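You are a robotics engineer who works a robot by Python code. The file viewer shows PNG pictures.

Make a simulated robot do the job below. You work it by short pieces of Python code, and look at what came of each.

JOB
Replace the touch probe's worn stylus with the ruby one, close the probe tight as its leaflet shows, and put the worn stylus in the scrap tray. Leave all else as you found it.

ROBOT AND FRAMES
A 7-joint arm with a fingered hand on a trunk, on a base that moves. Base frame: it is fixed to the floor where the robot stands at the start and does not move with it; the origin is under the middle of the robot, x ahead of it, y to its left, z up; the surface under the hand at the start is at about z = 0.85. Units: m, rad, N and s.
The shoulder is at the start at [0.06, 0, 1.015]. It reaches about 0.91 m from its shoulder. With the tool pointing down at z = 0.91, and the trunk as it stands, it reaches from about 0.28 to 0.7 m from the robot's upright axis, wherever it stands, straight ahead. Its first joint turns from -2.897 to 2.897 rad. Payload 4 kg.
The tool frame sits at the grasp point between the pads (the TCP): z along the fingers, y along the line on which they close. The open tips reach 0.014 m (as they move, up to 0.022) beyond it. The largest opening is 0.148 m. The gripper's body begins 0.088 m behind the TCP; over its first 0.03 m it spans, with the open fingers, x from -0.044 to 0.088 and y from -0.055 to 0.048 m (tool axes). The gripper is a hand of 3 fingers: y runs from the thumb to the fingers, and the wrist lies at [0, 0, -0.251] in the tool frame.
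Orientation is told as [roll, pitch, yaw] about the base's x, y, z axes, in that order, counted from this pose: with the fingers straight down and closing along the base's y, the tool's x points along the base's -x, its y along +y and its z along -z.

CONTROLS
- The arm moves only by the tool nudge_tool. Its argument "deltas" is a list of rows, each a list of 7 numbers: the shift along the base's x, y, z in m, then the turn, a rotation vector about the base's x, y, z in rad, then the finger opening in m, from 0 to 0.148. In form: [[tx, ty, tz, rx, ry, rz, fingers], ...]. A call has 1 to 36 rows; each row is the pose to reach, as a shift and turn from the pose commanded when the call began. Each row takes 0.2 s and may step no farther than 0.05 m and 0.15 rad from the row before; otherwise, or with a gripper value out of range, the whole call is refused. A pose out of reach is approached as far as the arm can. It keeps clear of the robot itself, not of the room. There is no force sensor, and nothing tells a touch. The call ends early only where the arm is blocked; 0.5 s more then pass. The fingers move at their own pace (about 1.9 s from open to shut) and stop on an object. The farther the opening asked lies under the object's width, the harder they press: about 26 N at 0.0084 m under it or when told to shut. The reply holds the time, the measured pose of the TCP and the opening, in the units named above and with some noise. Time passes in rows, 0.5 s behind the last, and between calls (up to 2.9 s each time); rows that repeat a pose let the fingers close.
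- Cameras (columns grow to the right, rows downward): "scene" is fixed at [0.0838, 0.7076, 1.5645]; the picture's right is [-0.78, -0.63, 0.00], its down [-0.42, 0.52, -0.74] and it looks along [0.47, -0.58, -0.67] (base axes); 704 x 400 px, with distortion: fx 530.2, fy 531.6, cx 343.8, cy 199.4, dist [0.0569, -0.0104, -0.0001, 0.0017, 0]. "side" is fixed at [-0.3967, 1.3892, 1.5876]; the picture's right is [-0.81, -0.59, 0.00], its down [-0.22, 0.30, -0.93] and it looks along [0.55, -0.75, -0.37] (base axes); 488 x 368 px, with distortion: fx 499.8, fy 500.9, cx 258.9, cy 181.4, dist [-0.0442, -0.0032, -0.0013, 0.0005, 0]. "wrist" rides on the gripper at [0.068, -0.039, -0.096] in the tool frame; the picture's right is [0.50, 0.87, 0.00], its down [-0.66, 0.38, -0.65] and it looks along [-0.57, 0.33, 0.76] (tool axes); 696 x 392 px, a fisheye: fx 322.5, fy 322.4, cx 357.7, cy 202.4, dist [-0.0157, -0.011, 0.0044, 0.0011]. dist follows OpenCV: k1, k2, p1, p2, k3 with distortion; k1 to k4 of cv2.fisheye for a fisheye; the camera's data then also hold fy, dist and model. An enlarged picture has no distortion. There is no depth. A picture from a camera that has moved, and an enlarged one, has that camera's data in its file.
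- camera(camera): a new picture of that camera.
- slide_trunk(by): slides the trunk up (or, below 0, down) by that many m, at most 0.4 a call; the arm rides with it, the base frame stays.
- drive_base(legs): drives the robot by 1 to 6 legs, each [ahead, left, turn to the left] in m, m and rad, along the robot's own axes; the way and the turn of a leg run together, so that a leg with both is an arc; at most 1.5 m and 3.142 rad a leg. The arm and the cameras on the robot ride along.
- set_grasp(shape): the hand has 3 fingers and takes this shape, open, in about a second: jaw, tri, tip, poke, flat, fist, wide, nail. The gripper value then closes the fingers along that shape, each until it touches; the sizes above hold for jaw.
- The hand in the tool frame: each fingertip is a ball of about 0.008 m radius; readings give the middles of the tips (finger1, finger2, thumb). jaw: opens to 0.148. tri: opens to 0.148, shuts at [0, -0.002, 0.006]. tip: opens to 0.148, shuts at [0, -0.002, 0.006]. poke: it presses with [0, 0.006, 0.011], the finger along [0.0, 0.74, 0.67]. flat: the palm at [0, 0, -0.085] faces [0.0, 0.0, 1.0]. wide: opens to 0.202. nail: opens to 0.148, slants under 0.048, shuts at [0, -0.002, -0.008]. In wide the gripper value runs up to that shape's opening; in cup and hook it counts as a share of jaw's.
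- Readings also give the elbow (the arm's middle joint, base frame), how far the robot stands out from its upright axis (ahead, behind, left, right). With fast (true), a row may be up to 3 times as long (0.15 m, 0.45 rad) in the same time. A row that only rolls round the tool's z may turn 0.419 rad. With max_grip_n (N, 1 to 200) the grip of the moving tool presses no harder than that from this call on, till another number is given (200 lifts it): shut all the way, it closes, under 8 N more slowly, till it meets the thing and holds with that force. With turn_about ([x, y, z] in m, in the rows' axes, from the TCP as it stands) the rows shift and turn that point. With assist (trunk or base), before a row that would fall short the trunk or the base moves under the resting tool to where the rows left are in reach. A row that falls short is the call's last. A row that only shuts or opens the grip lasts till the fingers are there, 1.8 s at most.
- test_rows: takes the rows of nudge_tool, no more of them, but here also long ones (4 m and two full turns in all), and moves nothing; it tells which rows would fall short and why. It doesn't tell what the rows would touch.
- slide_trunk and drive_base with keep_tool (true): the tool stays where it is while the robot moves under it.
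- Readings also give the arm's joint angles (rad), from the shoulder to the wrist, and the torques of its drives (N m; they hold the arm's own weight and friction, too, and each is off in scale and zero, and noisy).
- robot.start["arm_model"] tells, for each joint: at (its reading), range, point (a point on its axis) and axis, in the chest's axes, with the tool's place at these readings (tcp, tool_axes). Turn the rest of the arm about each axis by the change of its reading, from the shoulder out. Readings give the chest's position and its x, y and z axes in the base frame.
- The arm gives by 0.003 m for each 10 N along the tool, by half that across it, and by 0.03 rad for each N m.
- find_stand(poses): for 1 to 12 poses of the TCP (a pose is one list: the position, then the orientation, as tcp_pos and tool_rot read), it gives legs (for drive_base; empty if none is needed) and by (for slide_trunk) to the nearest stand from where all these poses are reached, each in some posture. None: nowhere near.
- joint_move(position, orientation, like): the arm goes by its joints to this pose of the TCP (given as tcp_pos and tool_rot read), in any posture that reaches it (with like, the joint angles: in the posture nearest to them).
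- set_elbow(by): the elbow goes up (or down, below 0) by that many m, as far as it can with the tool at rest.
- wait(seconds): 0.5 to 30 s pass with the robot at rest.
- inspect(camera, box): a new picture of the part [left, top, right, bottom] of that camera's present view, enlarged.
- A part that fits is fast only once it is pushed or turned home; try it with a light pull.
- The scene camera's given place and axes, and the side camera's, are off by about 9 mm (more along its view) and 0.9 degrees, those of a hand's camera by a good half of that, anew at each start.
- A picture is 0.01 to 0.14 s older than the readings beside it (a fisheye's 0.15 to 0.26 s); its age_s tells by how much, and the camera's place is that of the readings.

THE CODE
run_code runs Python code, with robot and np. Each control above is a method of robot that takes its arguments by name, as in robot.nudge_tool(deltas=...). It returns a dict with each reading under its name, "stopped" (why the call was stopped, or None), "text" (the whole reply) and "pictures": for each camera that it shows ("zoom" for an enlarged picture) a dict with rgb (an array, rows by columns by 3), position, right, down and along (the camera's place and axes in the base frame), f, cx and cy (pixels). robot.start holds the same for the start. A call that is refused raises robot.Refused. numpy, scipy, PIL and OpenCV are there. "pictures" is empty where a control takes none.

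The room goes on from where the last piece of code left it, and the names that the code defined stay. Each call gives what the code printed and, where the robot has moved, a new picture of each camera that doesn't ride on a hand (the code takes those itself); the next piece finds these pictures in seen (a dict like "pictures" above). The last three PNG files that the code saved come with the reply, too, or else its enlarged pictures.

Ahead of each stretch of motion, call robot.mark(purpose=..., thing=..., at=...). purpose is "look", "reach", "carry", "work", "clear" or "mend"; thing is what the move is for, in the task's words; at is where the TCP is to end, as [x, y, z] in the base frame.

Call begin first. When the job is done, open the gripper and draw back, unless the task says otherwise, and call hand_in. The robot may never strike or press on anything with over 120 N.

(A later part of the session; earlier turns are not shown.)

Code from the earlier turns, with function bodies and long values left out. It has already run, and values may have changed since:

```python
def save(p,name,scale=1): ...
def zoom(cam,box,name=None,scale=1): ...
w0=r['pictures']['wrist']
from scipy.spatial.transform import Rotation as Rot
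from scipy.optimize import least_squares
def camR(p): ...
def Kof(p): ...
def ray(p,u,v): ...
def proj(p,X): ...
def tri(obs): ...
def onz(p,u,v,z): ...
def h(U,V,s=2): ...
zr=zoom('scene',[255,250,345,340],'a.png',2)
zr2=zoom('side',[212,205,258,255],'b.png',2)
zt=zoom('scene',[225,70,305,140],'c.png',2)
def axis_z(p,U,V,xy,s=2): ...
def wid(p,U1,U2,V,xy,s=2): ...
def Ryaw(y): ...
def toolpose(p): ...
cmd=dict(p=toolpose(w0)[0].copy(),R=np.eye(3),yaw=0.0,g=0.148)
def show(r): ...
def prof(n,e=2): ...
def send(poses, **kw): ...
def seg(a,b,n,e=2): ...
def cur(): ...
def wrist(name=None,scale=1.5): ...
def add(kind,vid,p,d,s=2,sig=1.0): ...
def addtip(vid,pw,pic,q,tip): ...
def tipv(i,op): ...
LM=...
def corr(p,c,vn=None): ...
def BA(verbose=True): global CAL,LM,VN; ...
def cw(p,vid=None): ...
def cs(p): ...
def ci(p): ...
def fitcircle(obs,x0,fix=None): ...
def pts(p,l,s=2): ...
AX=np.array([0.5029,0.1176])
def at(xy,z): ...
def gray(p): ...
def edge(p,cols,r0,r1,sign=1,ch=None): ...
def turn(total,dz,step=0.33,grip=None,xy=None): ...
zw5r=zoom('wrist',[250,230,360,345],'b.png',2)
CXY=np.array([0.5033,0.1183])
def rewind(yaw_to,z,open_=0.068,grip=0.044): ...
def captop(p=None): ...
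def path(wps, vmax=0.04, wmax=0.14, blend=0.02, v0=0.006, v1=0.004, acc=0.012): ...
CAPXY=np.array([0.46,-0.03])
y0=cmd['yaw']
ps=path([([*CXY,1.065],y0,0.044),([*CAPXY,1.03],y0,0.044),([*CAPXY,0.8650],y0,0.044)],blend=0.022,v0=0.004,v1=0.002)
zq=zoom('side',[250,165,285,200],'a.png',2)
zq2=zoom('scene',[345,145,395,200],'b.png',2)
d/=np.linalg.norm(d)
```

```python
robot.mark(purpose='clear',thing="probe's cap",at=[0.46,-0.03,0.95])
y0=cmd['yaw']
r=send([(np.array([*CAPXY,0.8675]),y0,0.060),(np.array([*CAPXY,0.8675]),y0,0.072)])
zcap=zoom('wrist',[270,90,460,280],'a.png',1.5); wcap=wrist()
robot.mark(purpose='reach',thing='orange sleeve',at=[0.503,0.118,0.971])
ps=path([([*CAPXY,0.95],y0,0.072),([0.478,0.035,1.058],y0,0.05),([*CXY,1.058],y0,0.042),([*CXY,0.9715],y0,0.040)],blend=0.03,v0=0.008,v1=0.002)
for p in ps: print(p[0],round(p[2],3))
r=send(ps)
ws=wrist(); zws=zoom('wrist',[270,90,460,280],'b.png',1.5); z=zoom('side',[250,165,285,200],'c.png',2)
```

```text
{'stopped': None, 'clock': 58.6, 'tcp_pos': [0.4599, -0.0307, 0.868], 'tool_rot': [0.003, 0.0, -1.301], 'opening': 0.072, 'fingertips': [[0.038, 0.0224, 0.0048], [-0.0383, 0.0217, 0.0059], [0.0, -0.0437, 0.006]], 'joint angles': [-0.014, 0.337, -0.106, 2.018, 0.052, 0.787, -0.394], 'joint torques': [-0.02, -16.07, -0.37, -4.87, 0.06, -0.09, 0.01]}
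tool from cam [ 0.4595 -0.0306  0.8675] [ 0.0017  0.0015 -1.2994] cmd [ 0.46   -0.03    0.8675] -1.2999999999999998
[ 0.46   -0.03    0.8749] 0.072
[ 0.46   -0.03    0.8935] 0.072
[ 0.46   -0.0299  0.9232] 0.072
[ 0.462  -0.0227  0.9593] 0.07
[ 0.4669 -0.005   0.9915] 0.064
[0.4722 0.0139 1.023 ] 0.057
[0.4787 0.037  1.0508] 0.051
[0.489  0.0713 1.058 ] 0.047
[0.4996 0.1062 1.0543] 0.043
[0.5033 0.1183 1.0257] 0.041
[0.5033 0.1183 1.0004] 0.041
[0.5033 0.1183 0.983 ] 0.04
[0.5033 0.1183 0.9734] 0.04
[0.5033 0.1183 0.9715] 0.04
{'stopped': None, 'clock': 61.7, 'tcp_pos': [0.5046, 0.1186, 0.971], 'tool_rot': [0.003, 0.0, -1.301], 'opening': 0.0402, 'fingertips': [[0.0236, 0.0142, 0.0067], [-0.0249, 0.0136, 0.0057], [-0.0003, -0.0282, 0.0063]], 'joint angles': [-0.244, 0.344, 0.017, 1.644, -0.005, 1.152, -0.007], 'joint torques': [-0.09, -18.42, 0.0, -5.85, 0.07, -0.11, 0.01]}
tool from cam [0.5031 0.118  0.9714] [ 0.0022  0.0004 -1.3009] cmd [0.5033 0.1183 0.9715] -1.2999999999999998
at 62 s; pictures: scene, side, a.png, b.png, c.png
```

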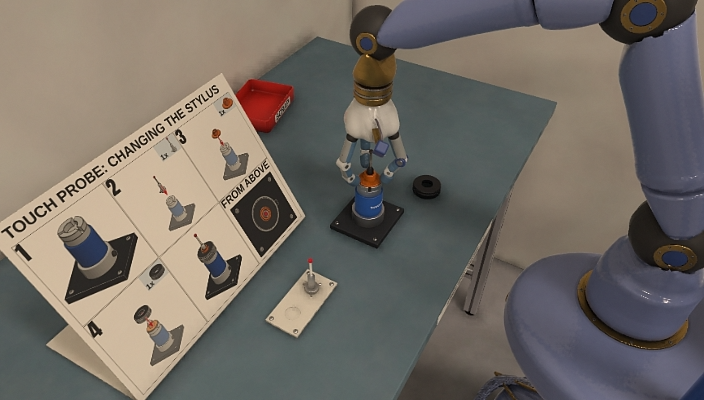

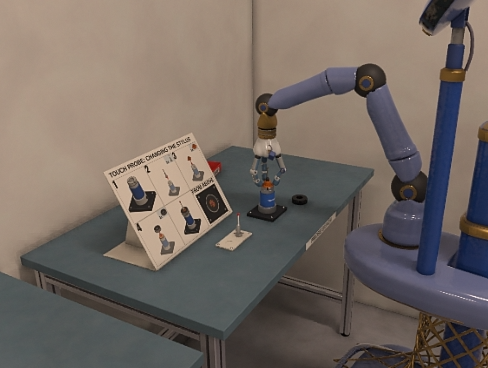

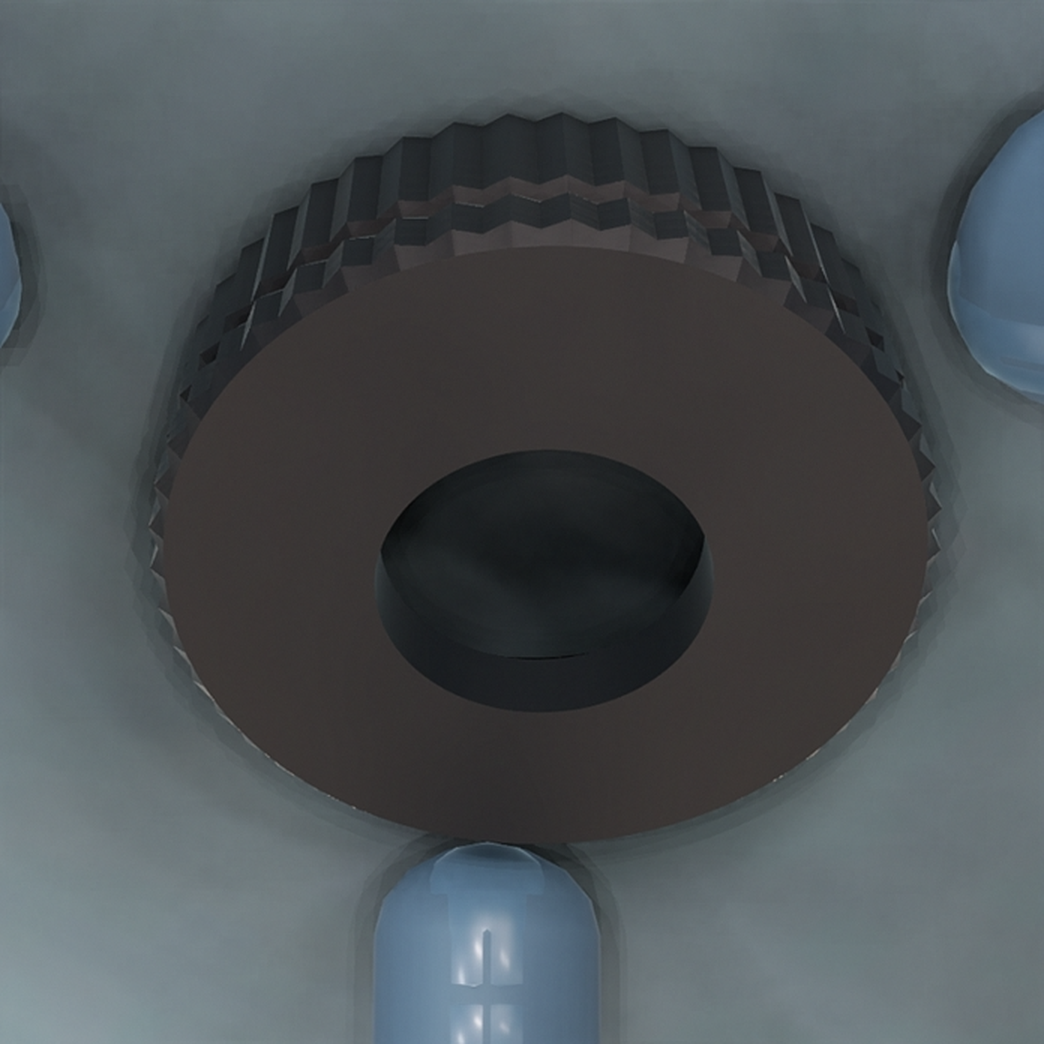

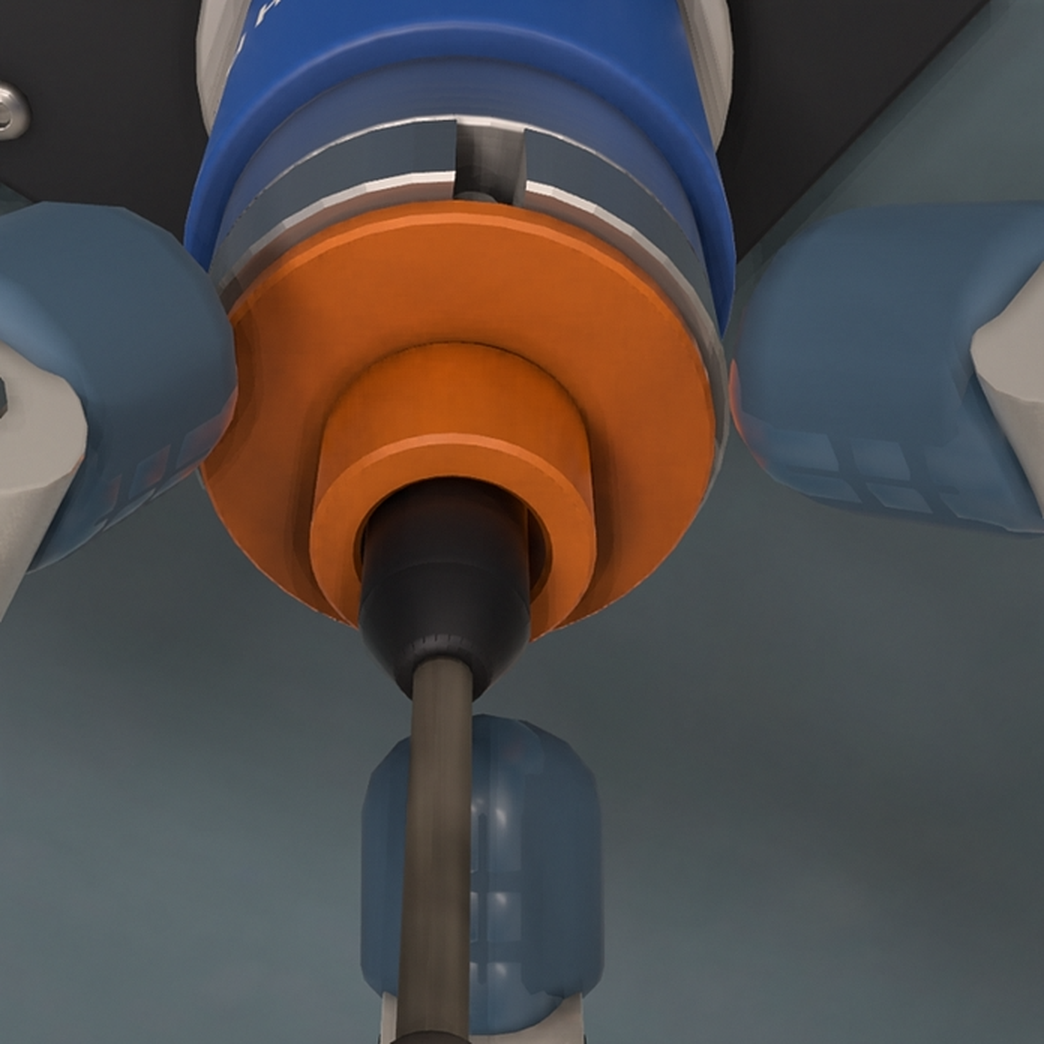

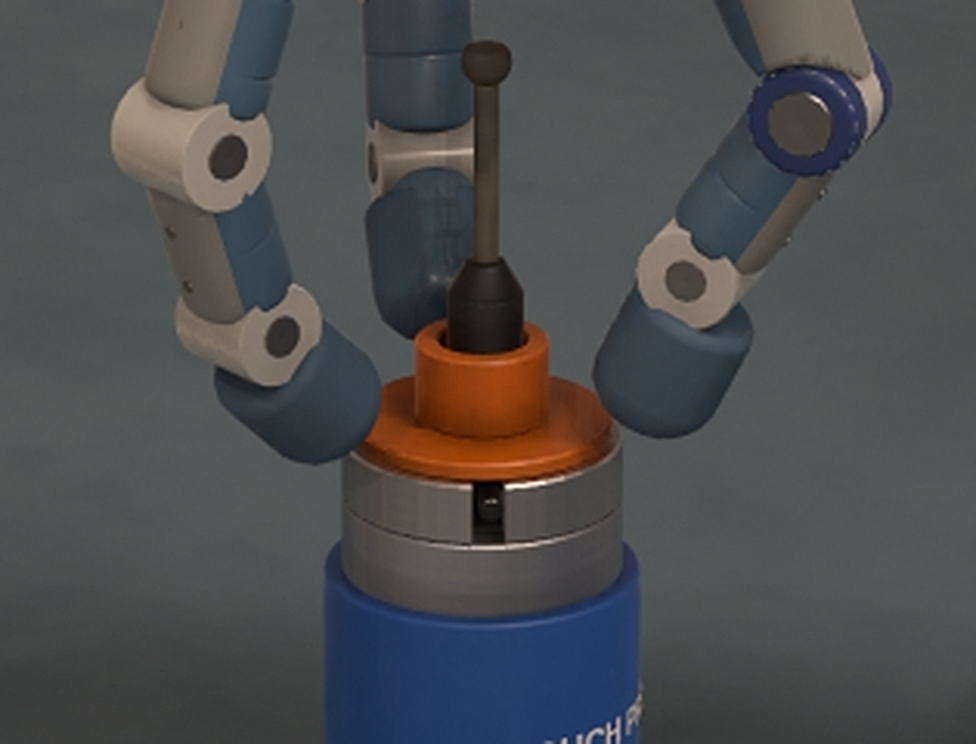

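```python
def rel_circle(p,l,s,r,z0):
    P,Rt=toolpose(p); x,f=fitcircle(pts(cw(p),l,s),[P[0],P[1],z0,r],fix={3:r}); return x[:3]-P,x[:3],f
print('sleeve top',rel_circle(zws,[(310,548),(596,548),(453,433),(345,473),(560,471)],1.5,0.0105,0.9695))
print('flange',rel_circle(zws,[(455,222),(714,425),(280,290),(620,278),(650,572),(250,556)],1.5,0.0200,0.957))
print('cap hole',rel_circle(zcap,[(374,585),(714,582),(545,449),(545,712)],1.5,0.0119,0.869))
print('cap top',rel_circle(zcap,[(163,535),(929,535),(545,246),(560,842)],1.5,0.0267,0.869))
zc=zoom('scene',[405,165,450,210],'a.png',1.5)
```

```text
sleeve top (array([-0.001 , -0.0041, -0.005 ]), array([0.5022, 0.1139, 0.9663]), array([ 0.05, -0.04,  0.02, -0.07,  0.04, -0.  ]))
flange (array([-0.0007, -0.004 , -0.0174]), array([0.5024, 0.114 , 0.9539]), array([ 0.28,  0.21, -0.27, -0.18, -0.19,  0.14, -0.  ]))
cap hole (array([0.0025, 0.0015, 0.001 ]), array([ 0.462 , -0.029 ,  0.8684]), array([ 0.01,  0.01, -0.01, -0.01, -0.  ]))
cap top (array([0.0029, 0.0013, 0.0004]), array([ 0.4624, -0.0293,  0.8679]), array([ 0.06,  0.06, -0.07, -0.05, -0.  ]))
at 62 s; pictures: a.png
```

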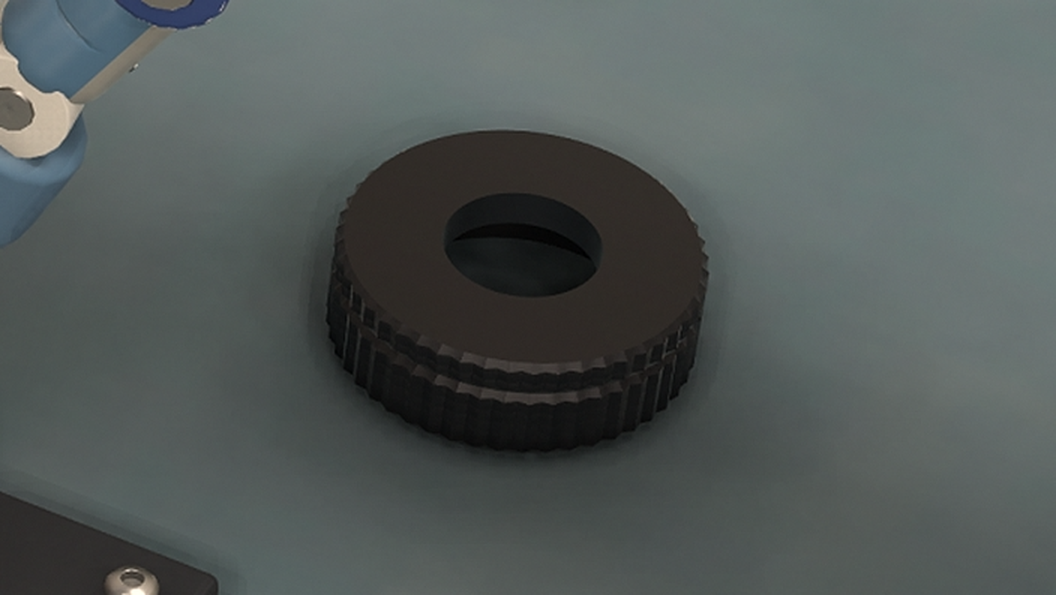

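```python
CAPREST=np.array([0.4622,-0.0291])
y0=cmd['yaw']; g=np.array([0.5022,0.1172,0.9712])
r=send([(g,y0,0.028),(g,y0,0.0155)])
z=zoom('side',[250,165,285,200],'a.png',2); zws2=zoom('wrist',[270,90,460,280],'b.png',1.5); ws2=wrist()
```

```text
{'stopped': None, 'clock': 63.2, 'tcp_pos': [0.5013, 0.1167, 0.9719], 'tool_rot': [0.003, 0.0, -1.301], 'opening': 0.0179, 'fingertips': [[0.0143, 0.0084, 0.0044], [-0.0133, 0.0064, 0.0052], [0.0007, -0.0156, 0.0051]], 'joint angles': [-0.244, 0.339, 0.017, 1.653, -0.005, 1.148, -0.009], 'joint torques': [-0.18, -17.71, -0.03, -6.14, 0.09, -0.06, 0.02]}
tool from cam [0.5035 0.1165 0.9717] [ 0.003   0.0007 -1.2992] cmd [0.5022 0.1172 0.9712] -1.2999999999999998
at 63 s; pictures: scene, side, a.png, b.png
```

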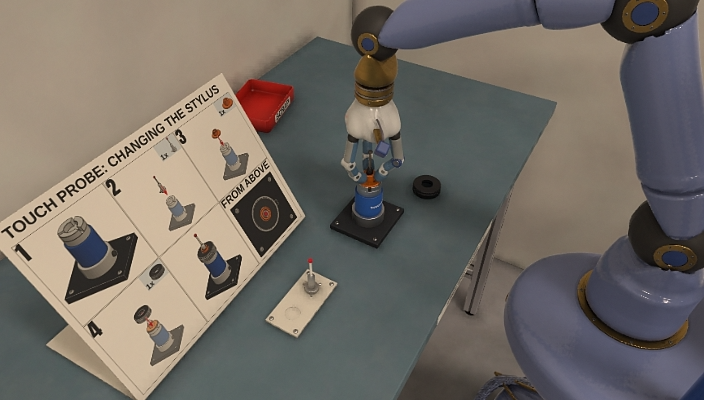

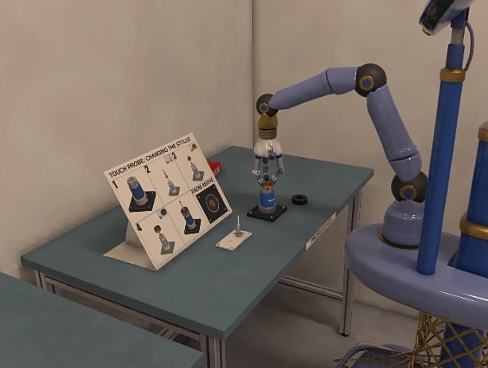

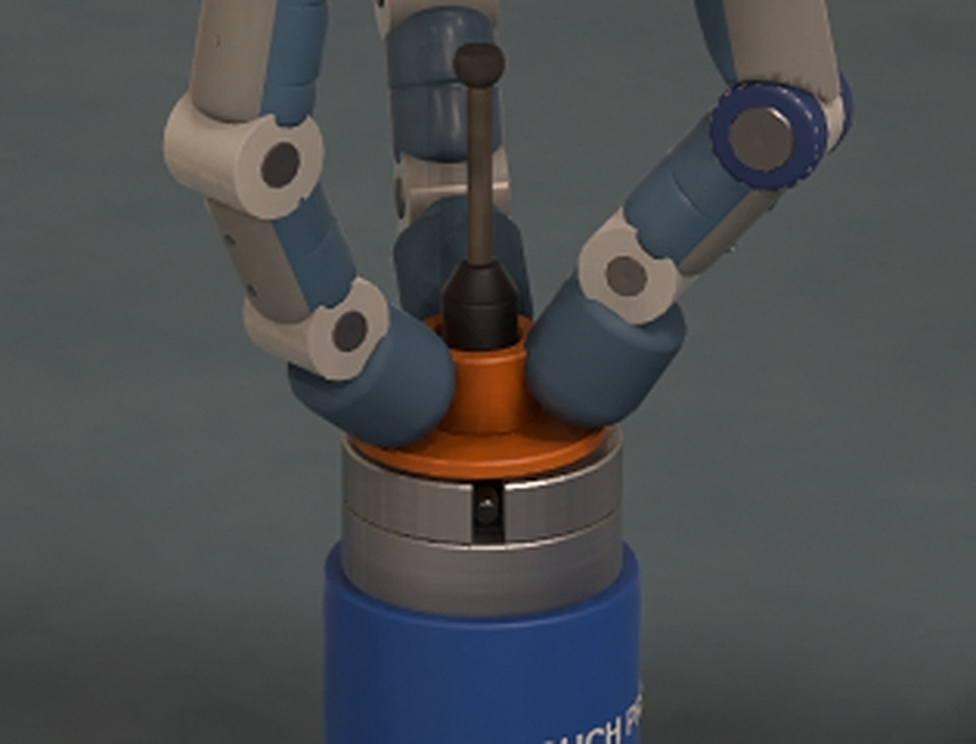

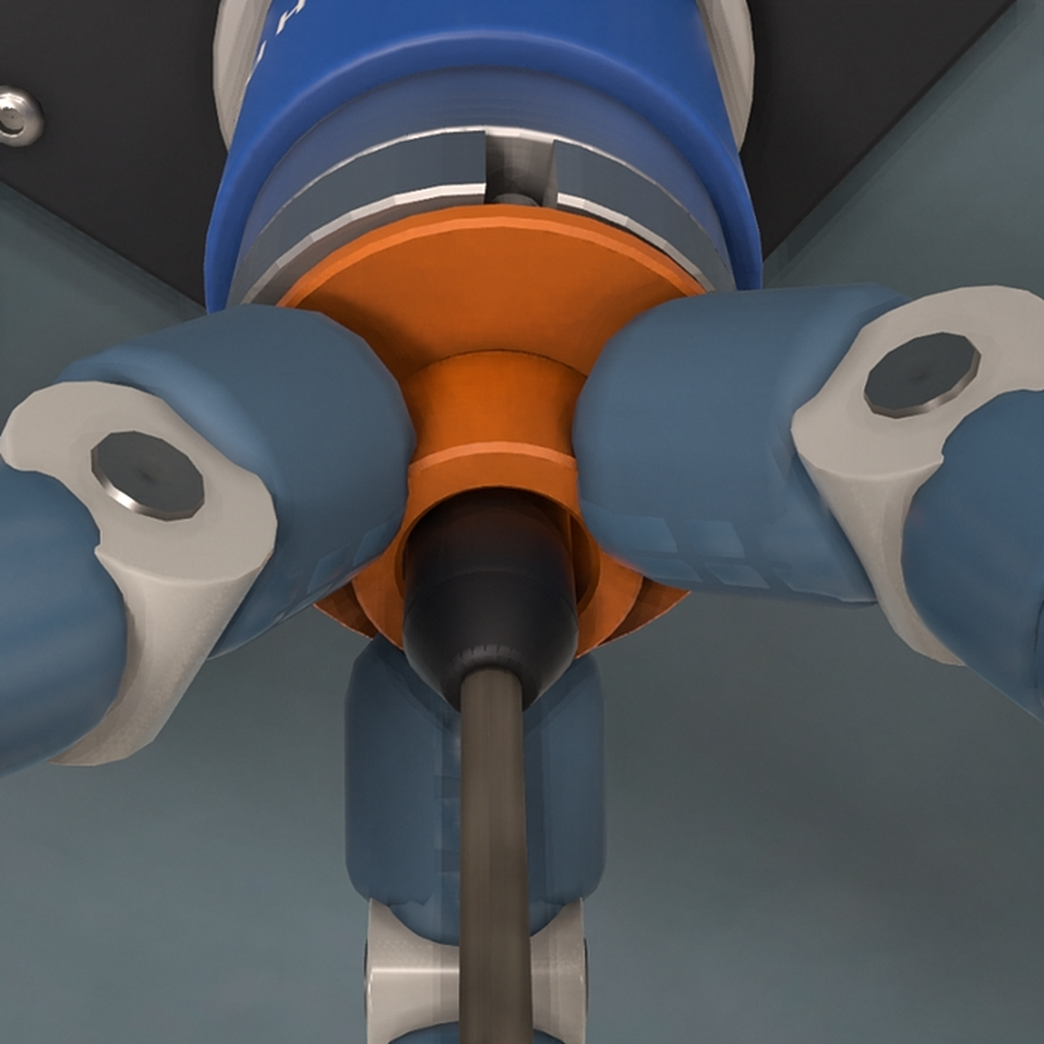

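```python
robot.mark(purpose='carry',thing='orange sleeve, set aside on the table',at=[0.57,-0.05,0.868])
y0=cmd['yaw']; xy=np.array([0.5015,0.1166])
ps=[(np.array([*xy,z]),y0,0.0155) for z in (0.9725,0.977,0.985,0.995,1.005)]
r=send(ps)
z=zoom('side',[250,160,285,195],'a.png',2); zws3=zoom('wrist',[270,90,460,280],'b.png',1.5); ws3=wrist()
```

```text
{'stopped': None, 'clock': 64.6, 'tcp_pos': [0.5014, 0.1167, 1.0057], 'tool_rot': [0.004, 0.0, -1.301], 'opening': 0.0188, 'fingertips': [[0.0143, 0.0084, 0.0044], [-0.0122, 0.007, 0.0052], [0.0007, -0.0156, 0.0051]], 'joint angles': [-0.243, 0.311, 0.019, 1.583, -0.005, 1.244, -0.009], 'joint torques': [-0.16, -17.82, -0.16, -6.2, 0.06, 0.03, 0.02]}
tool from cam [0.5011 0.1159 1.005 ] [ 0.0021 -0.0003 -1.2986] cmd [0.5015 0.1166 1.005 ] -1.2999999999999998
at 65 s; pictures: scene, side, a.png, b.png
```

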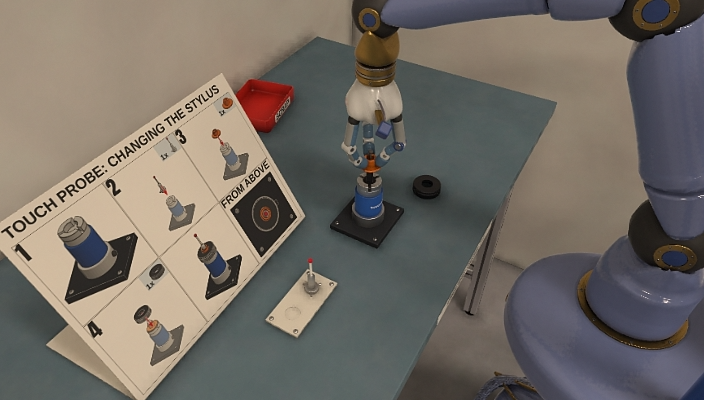

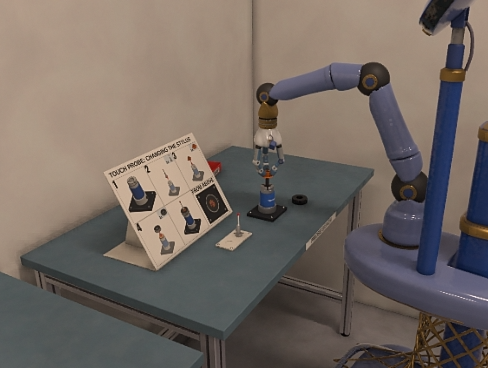

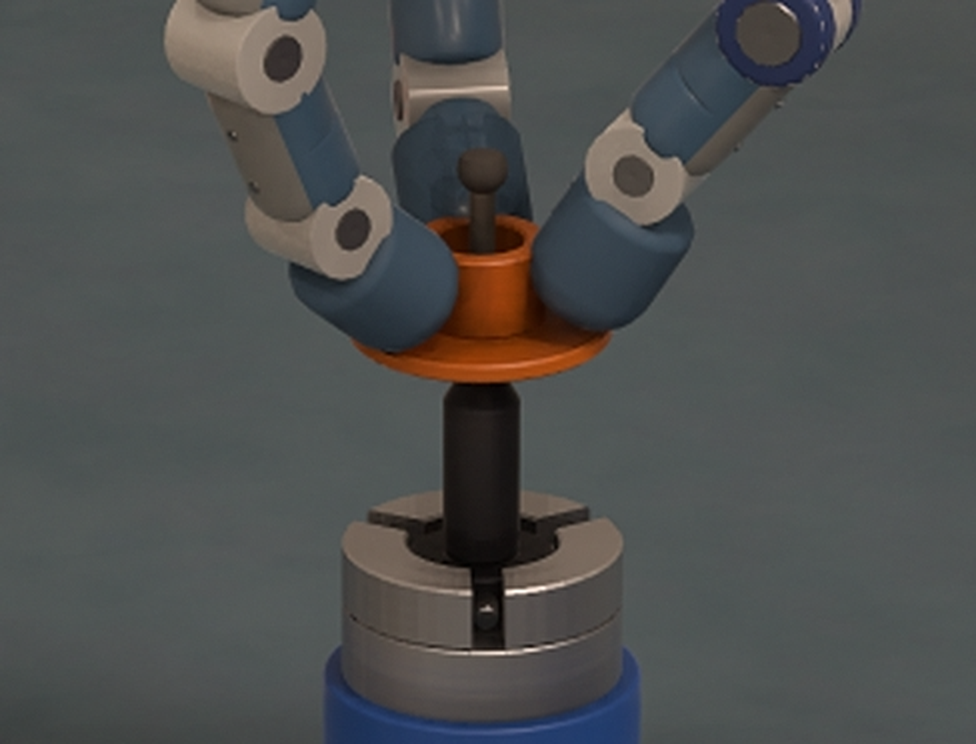

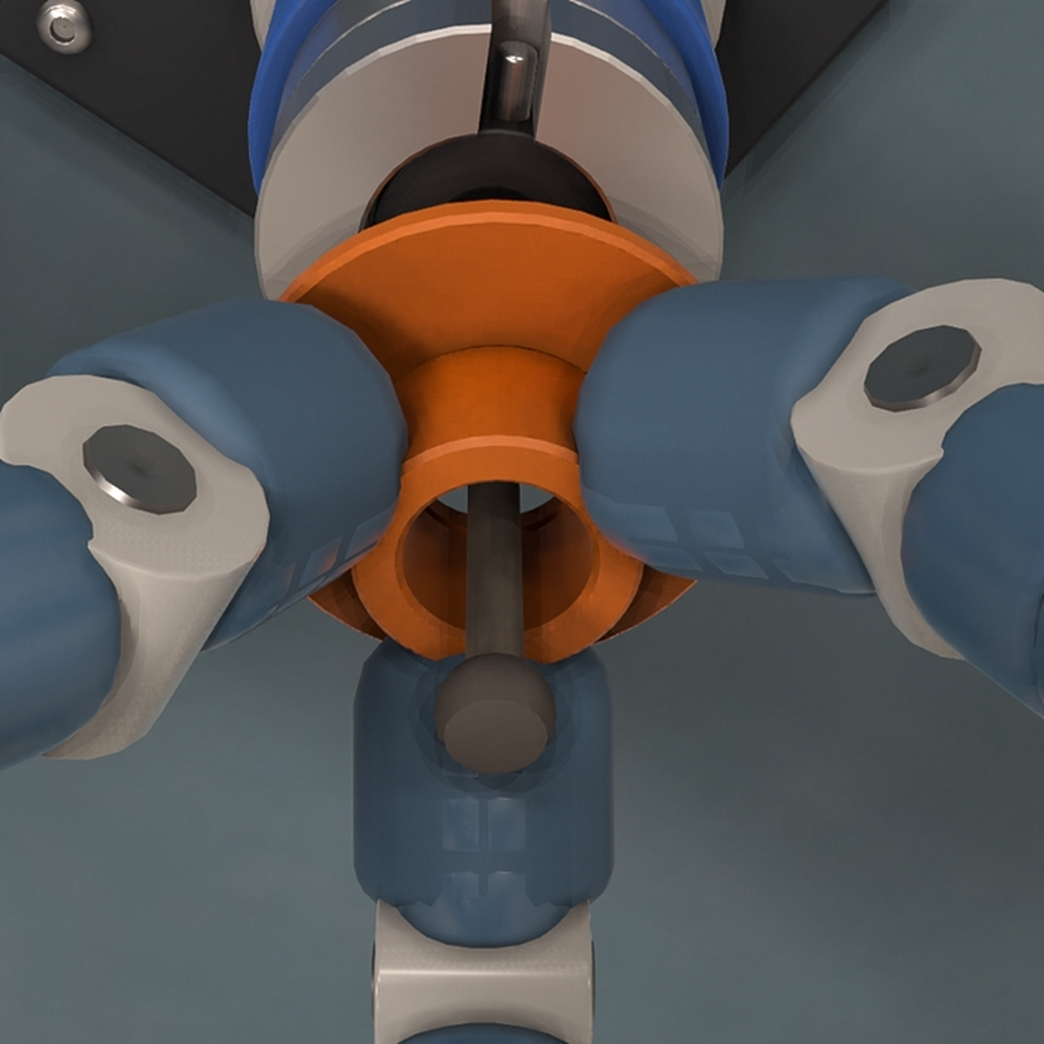

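```python
SLXY=np.array([0.57,-0.05]); y0=cmd['yaw']; xy=cmd['p'][:2].copy()
ps=path([([*xy,1.068],y0,0.0155),([*SLXY,1.02],y0,0.0155),([*SLXY,0.8685],y0,0.0155)],blend=0.022,v0=0.008,v1=0.002)
for p in ps: print(p[0])
r=send(ps)
z=zoom('side',[265,160,305,200],'a.png',2); z=zoom('scene',[365,125,425,185],'b.png',1.5)
zseat=zoom('scene',[350,148,390,198],'c.png',2); zseat2=zoom('side',[250,165,285,200])
```

```text
[0.5015 0.1166 1.0128]
[0.5015 0.1166 1.0323]
[0.5038 0.111  1.0616]
[0.5182 0.076  1.0563]
[0.5325 0.0412 1.0463]
[0.5468 0.0063 1.0362]
[ 0.5612 -0.0285  1.0262]
[ 0.57   -0.05    0.9991]
[ 0.57   -0.05    0.9601]
[ 0.57   -0.05    0.9254]
[ 0.57   -0.05    0.8989]
[ 0.57   -0.05    0.8806]
[ 0.57   -0.05    0.8704]
[ 0.57   -0.05    0.8685]
{'stopped': None, 'clock': 67.7, 'tcp_pos': [0.5693, -0.051, 0.8684], 'tool_rot': [0.003, 0.002, -1.301], 'opening': 0.0189, 'fingertips': [[0.0143, 0.0084, 0.0044], [-0.0115, 0.0083, 0.0047], [0.0007, -0.0156, 0.0051]], 'joint angles': [0.031, 0.613, -0.098, 1.552, 0.07, 0.979, -0.421], 'joint torques': [-0.32, -22.36, -0.71, -5.43, 0.04, -0.09, 0.04]}
at 68 s; pictures: scene, side, a.png, b.png, c.png
```

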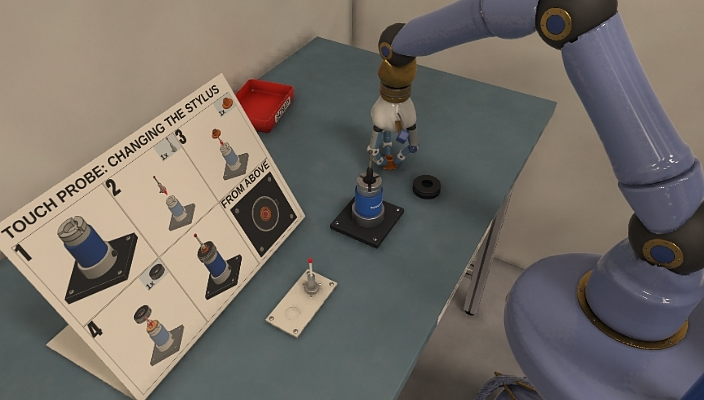

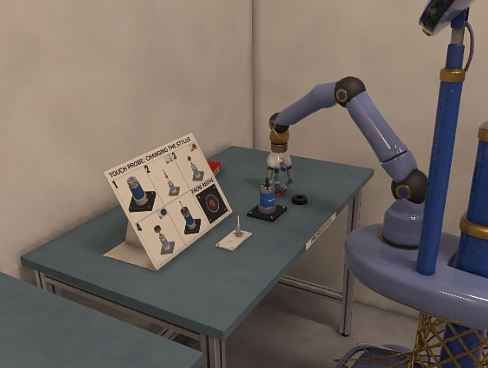

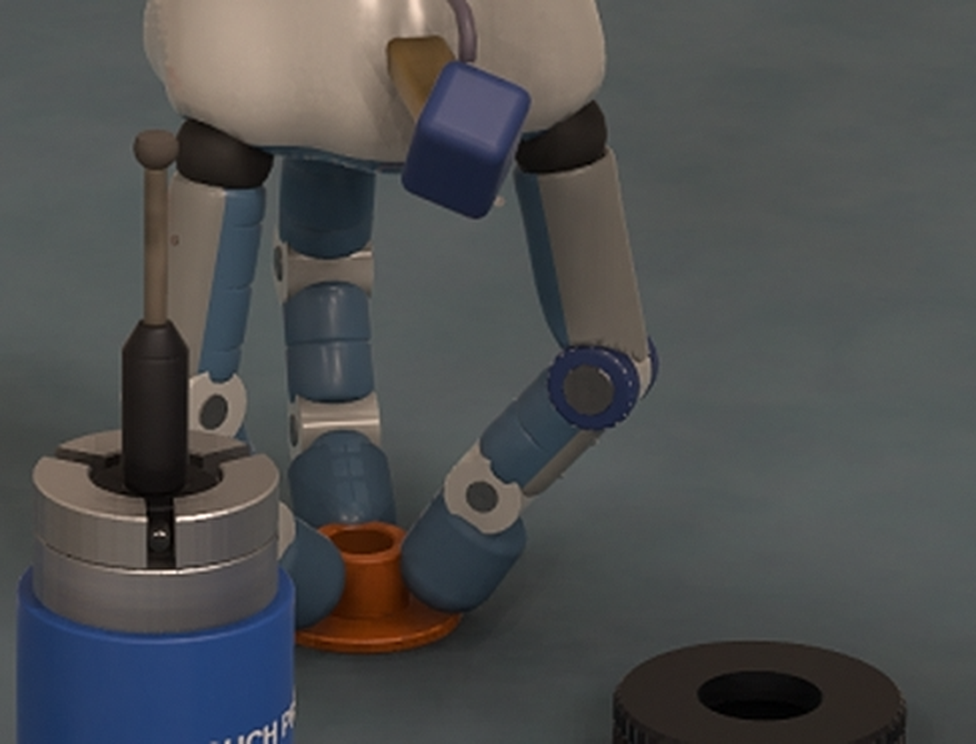

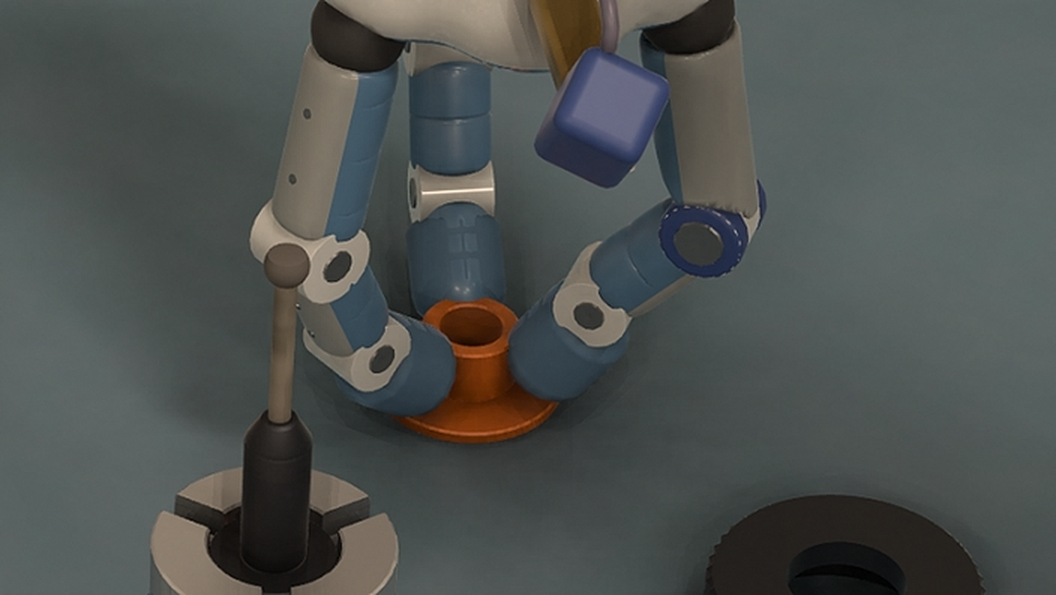

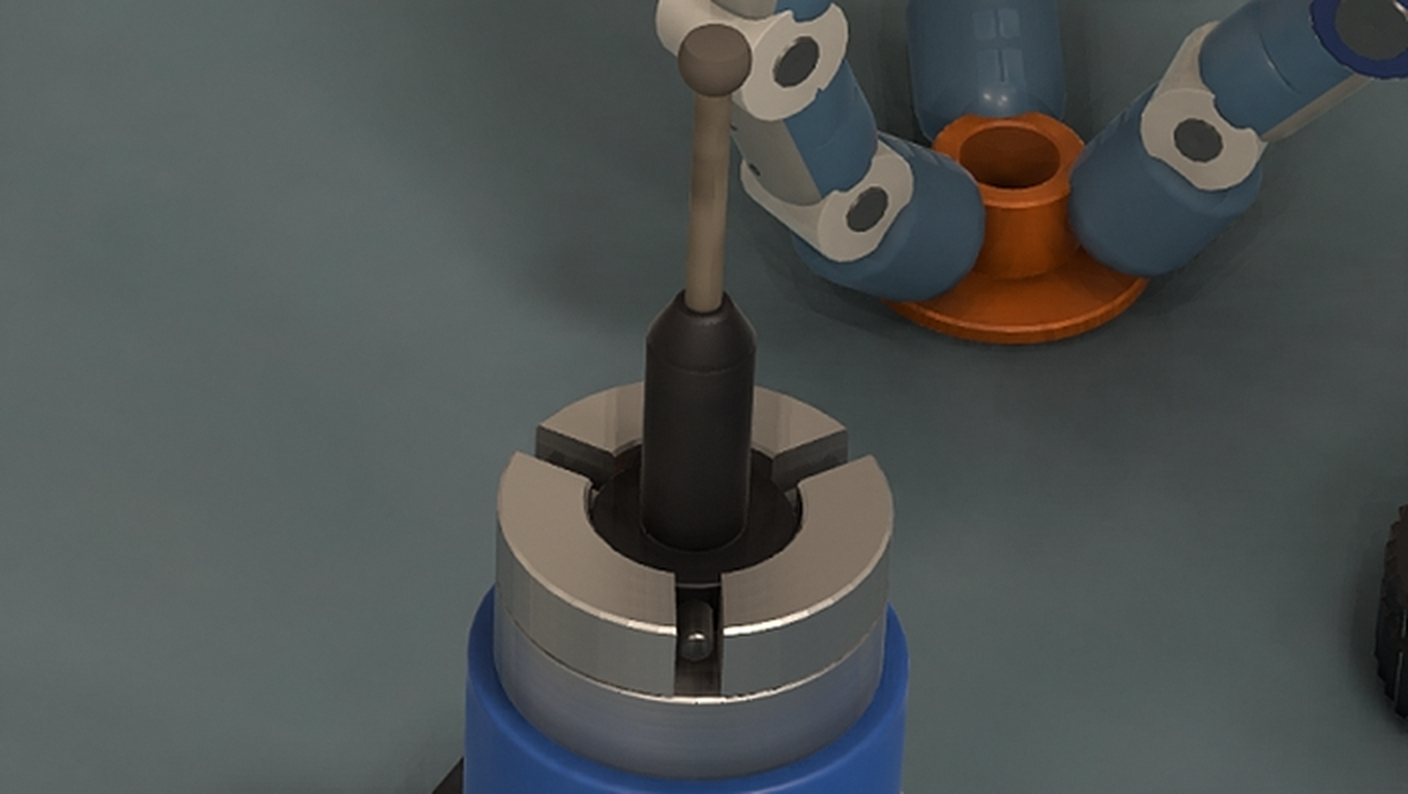

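```python
def ang(X,c): return np.degrees(np.arctan2(*(X[:2]-c[:2])[::-1]))%360
for n,l in dict(front=[(676,631),(723,632),(674,574),(722,573)],left=[(517,452),(539,427),(597,485),(616,455)],right=[(846,429),(871,454),(772,457),(793,485)]).items():
    X=np.array([onz(cs(zseat),*h(*q),0.9542) for q in l]); print(n,ang(X[:2].mean(0),AX),ang(X[2:].mean(0),AX),np.linalg.norm(X[0]-X[1]),np.linalg.norm(X[:,:2]-AX,axis=1))
# ruby stylus, with the wrist view 3 (its pose is loose, the picture lagged)
def pnp(p,d,s,base=None,prior=(0.003,0.03)):
    q0=cw(p)
    def f(x):
        q=corr(p,CAL['w'],x); return np.concatenate([(proj(q,X)[0]-h(*uv,s)) for X,uv in d]+[x[:3]/prior[0],x[3:5]/0.004,x[5:]/prior[1]])
    sol=least_squares(f,np.zeros(6),x_scale=.001); return sol.x,sol.fun
x,f=pnp(zw5r,[(LM[k],q) for k,q in dict(ruby=(640,1185),s4=(550,230),s3=(411,857),s2=(835,924),s1=(1061,327)).items()],2); print(x,f.round(1))
c5=corr(zw5r,CAL['w'],x)
RB=LM['ruby']
for n,a,b,c in [('front',(802,405),(541,473),None),('R',(889,298),(615,416),(878,390)),('L',(731,299),(471,418),(569,433))]:
    o=[(cs(zr),*h(*a)),(ci(zr2),*h(*b))]+([(c5,*h(*c))] if c else []); X,e=tri(o); print(n,X,ang(X,RB),np.linalg.norm((X-RB)[:2]),np.round(e,4))
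print('hub top',fitcircle(pts(c5,[(629,492),(876,498),(752,424)])+pts(cs(zr),[(746,326),(868,322),(808,368)]),[.4757,.307,.863,.0115]))
print('rodbase',tri([(cs(zr),*h(803,218)),(ci(zr2),*h(540,287)),(c5,*h(701,800))]))
for n,q in dict(ball=(517,557,138),rodbase=(530,550,286),shanktop=(511,569,311),hubtop=(486,598,422)).items(): print(n,wid(ci(zr2),*q,RB[:2]))
print('worn ball',axis_z(cs(zseat),715,60,AX)[0], 'worn pin',axis_z(cs(zseat),695,645,AX+0.017*np.array([np.cos(2.25),np.sin(2.25)]))[0])
for q in [(735,578),(1020,185),(540,103),(520,537)]: print('tray rim',onz(cs(zt),*h(*q),0.888))
for q in [(750,712),(1032,330),(610,692)]: print('tray bot',onz(cs(zt),*h(*q),0.852))
print('floor corner',onz(cs(zt),*h(563,232),0.855))
print('tray w',[onz(cw(w0,0),u/1.5,v/1.5,0.852) for u,v in [(390,471),(493,483)]],[onz(cw(w0,0),u/1.5,v/1.5,0.888) for u,v in [(383,487),(495,502),(390,520),(490,531)]])
```

```text
front 128.8277697442731 129.5728981103817 0.005107369677005031 [0.0228 0.0229 0.0134 0.0133]
left 10.777339331413737 13.901209448874798 0.005010778658208305 [0.0207 0.0204 0.0107 0.0108]
right 245.08932187503098 241.37713733894643 0.005021934675409001 [0.021  0.0214 0.0112 0.0114]
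[-0.0006  0.0014  0.0006 -0.0003 -0.0029 -0.1051] [-0.5 -0.1  0.8  2.  -1.4 -0.   0.8 -0.4  0.3 -1.5 -0.2  0.5  0.2 -0.1
 -0.7 -3.5]
front [0.466  0.3197 0.8592] 127.23972275616565 0.01600897705033375 [0.0001 0.0001]
R [0.4689 0.2918 0.8602] 245.94759836484997 0.016658973938939437 [0.0004 0.0006 0.0003]
L [0.4923 0.3102 0.8598] 10.800043358497534 0.016935900649667955 [0.0001 0.0002 0.0001]
hub top (array([0.4754, 0.3071, 0.8642, 0.0113]), array([-0.25,  0.21,  0.02,  0.31, -0.14, -0.15]))
rodbase (array([0.4752, 0.3074, 0.8943]), [0.00027932135390026393, 0.00013442038967143212, 0.00036354457231986])
ball (np.float64(0.0082), np.float64(0.9278))
rodbase (np.float64(0.0041), np.float64(0.8941))
shanktop (np.float64(0.012), np.float64(0.8883))
hubtop (np.float64(0.0232), np.float64(0.8626))
worn ball [0.5026 0.1174 1.0149] worn pin [0.4923 0.1309 0.9472]
tray rim [0.8422 0.0377 0.888 ]
tray rim [ 0.899  -0.1049  0.888 ]
tray rim [ 1.0033 -0.0644  0.888 ]
tray rim [0.8852 0.0542 0.888 ]
tray bot [0.8466 0.0339 0.852 ]
tray bot [ 0.899  -0.1053  0.852 ]
tray bot [0.8733 0.0467 0.852 ]
floor corner [ 1.0035 -0.0662  0.855 ]
tray w [array([ 0.906 , -0.1031,  0.852 ]), array([0.8498, 0.0349, 0.852 ])] [array([ 0.8908, -0.1112,  0.888 ]), array([0.8378, 0.0342, 0.888 ]), array([ 1.0019, -0.07  ,  0.888 ]), array([0.9395, 0.0751, 0.888 ])]
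at 68 s; pictures: none, as the robot has not moved
```

```python
def rot_of(yaw,pitch=0,az=0): # yaw about the tool, then lean the tool's tip forward along azimuth az
    return Rot.from_rotvec(-pitch*np.array([-np.sin(az),np.cos(az),0]))*Rot.from_rotvec([0,0,yaw])
for pitch,az,P in [(0.9,0,(0.908,0.006,0.902)),(0.96,-0.17,(0.915,0.006,0.904)),(0.96,-0.1,(0.918,0.006,0.904)),(1.0,-0.17,(0.922,0.006,0.905))]:
    rows=[[*(np.array([0.55,0.03,1.03])-cmd['p']),0,0,-2.618+az-cmd['yaw'],0.012]]
    for s in (0.5,1):
        Pp=np.array([0.55,0.03,1.03])*(1-s)+np.array(P)*s
        rows.append([*(Pp-cmd['p']),*(rot_of(-2.618+az,pitch*s,az)*rot_of(cmd['yaw']).inv()).as_rotvec(),0.012])
    print(pitch,az,P,robot.test_rows(deltas=rows)['text'])
robot.mark(purpose='clear',thing='orange sleeve',at=[0.57,-0.05,0.94])
y0=cmd['yaw']
r=send([(np.array([*SLXY,0.8685]),y0,0.038)])
zsl=zoom('wrist',[270,90,460,280],'a.png',1.5); wsl=wrist()
robot.mark(purpose='reach',thing='worn stylus',at=[0.503,0.118,0.979])
Y1=-2.718; xy=np.array([0.5024,0.1174])
ps=path([([*SLXY,0.95],y0,0.038),([0.54,0.025,1.06],-2.1,0.036),([*xy,1.06],Y1,0.034),([*xy,0.9785],Y1,0.032)],blend=0.03,v0=0.008,v1=0.002)
for p in ps: print(p[0],round(p[1],2),round(p[2],3))
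r=send(ps)
ws=wrist(); zws=zoom('wrist',[270,90,460,280],'b.png',1.5); z=zoom('side',[250,165,285,200],'c.png',2)
```

```text
0.9 0 (0.908, 0.006, 0.902) every row is in reach
fingertips at the last pose, as now bent (base frame): [[0.922, 0.005, 0.912], [0.908, -0.008, 0.895], [0.907, 0.018, 0.894]]
0.96 -0.17 (0.915, 0.006, 0.904) every row is in reach
fingertips at the last pose, as now bent (base frame): [[0.928, 0.003, 0.915], [0.913, -0.007, 0.897], [0.917, 0.018, 0.896]]
0.96 -0.1 (0.918, 0.006, 0.904) every row is in reach
fingertips at the last pose, as now bent (base frame): [[0.931, 0.004, 0.915], [0.917, -0.008, 0.897], [0.919, 0.018, 0.896]]
1.0 -0.17 (0.922, 0.006, 0.905) every row is in reach
fingertips at the last pose, as now bent (base frame): [[0.934, 0.003, 0.917], [0.92, -0.007, 0.898], [0.924, 0.018, 0.897]]
{'stopped': None, 'clock': 69.2, 'tcp_pos': [0.5694, -0.051, 0.8686], 'tool_rot': [0.003, 0.0, -1.301], 'opening': 0.0382, 'fingertips': [[0.023, 0.0128, 0.0043], [-0.0225, 0.0119, 0.0059], [-0.0005, -0.0265, 0.0057]], 'joint angles': [0.031, 0.613, -0.098, 1.552, 0.07, 0.979, -0.421], 'joint torques': [-0.1, -22.06, -0.75, -5.74, 0.05, -0.06, 0.01]}
tool from cam [ 0.5705 -0.051   0.8694] [ 0.0034  0.0002 -1.2983] cmd [ 0.57   -0.05    0.8685] -1.2999999999999998
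[ 0.57   -0.05    0.8764] -1.3 0.038
[ 0.57  -0.05   0.896] -1.3 0.038
[ 0.5699 -0.0498  0.9274] -1.3 0.038
[ 0.5665 -0.0413  0.9626] -1.39 0.038
[ 0.5614 -0.0284  0.9817] -1.53 0.037
[ 0.5562 -0.0155  1.0006] -1.67 0.037
[ 0.5511 -0.0026  1.0195] -1.81 0.037
[0.5459 0.0103 1.0384] -1.94 0.036
[0.5403 0.0241 1.0549] -2.08 0.036
[0.5328 0.0426 1.06  ] -2.22 0.036
[0.5245 0.0632 1.06  ] -2.36 0.035
[0.5161 0.0837 1.06  ] -2.49 0.035
[0.5077 0.1043 1.0598] -2.63 0.034
[0.5025 0.1172 1.0358] -2.72 0.033
[0.5024 0.1174 1.0091] -2.72 0.033
[0.5024 0.1174 0.9907] -2.72 0.032
[0.5024 0.1174 0.9805] -2.72 0.032
[0.5024 0.1174 0.9785] -2.72 0.032
{'stopped': None, 'clock': 73.3, 'tcp_pos': [0.5017, 0.1155, 0.9793], 'tool_rot': [0.002, 0.001, -2.717], 'opening': 0.0321, 'fingertips': [[0.0211, 0.0126, 0.0066], [-0.0205, 0.0122, 0.0059], [0.0004, -0.024, 0.0067]], 'joint angles': [-0.452, 0.34, -0.246, 1.634, 0.086, 1.176, 1.333], 'joint torques': [-0.14, -17.0, -0.89, -5.97, 0.09, -0.13, -0.02]}
tool from cam [0.5029 0.118  0.9795] [ 0.0015  0.0021 -2.7181] cmd [0.5024 0.1174 0.9785] -2.718
at 73 s; pictures: scene, side, a.png, b.png, c.png
```

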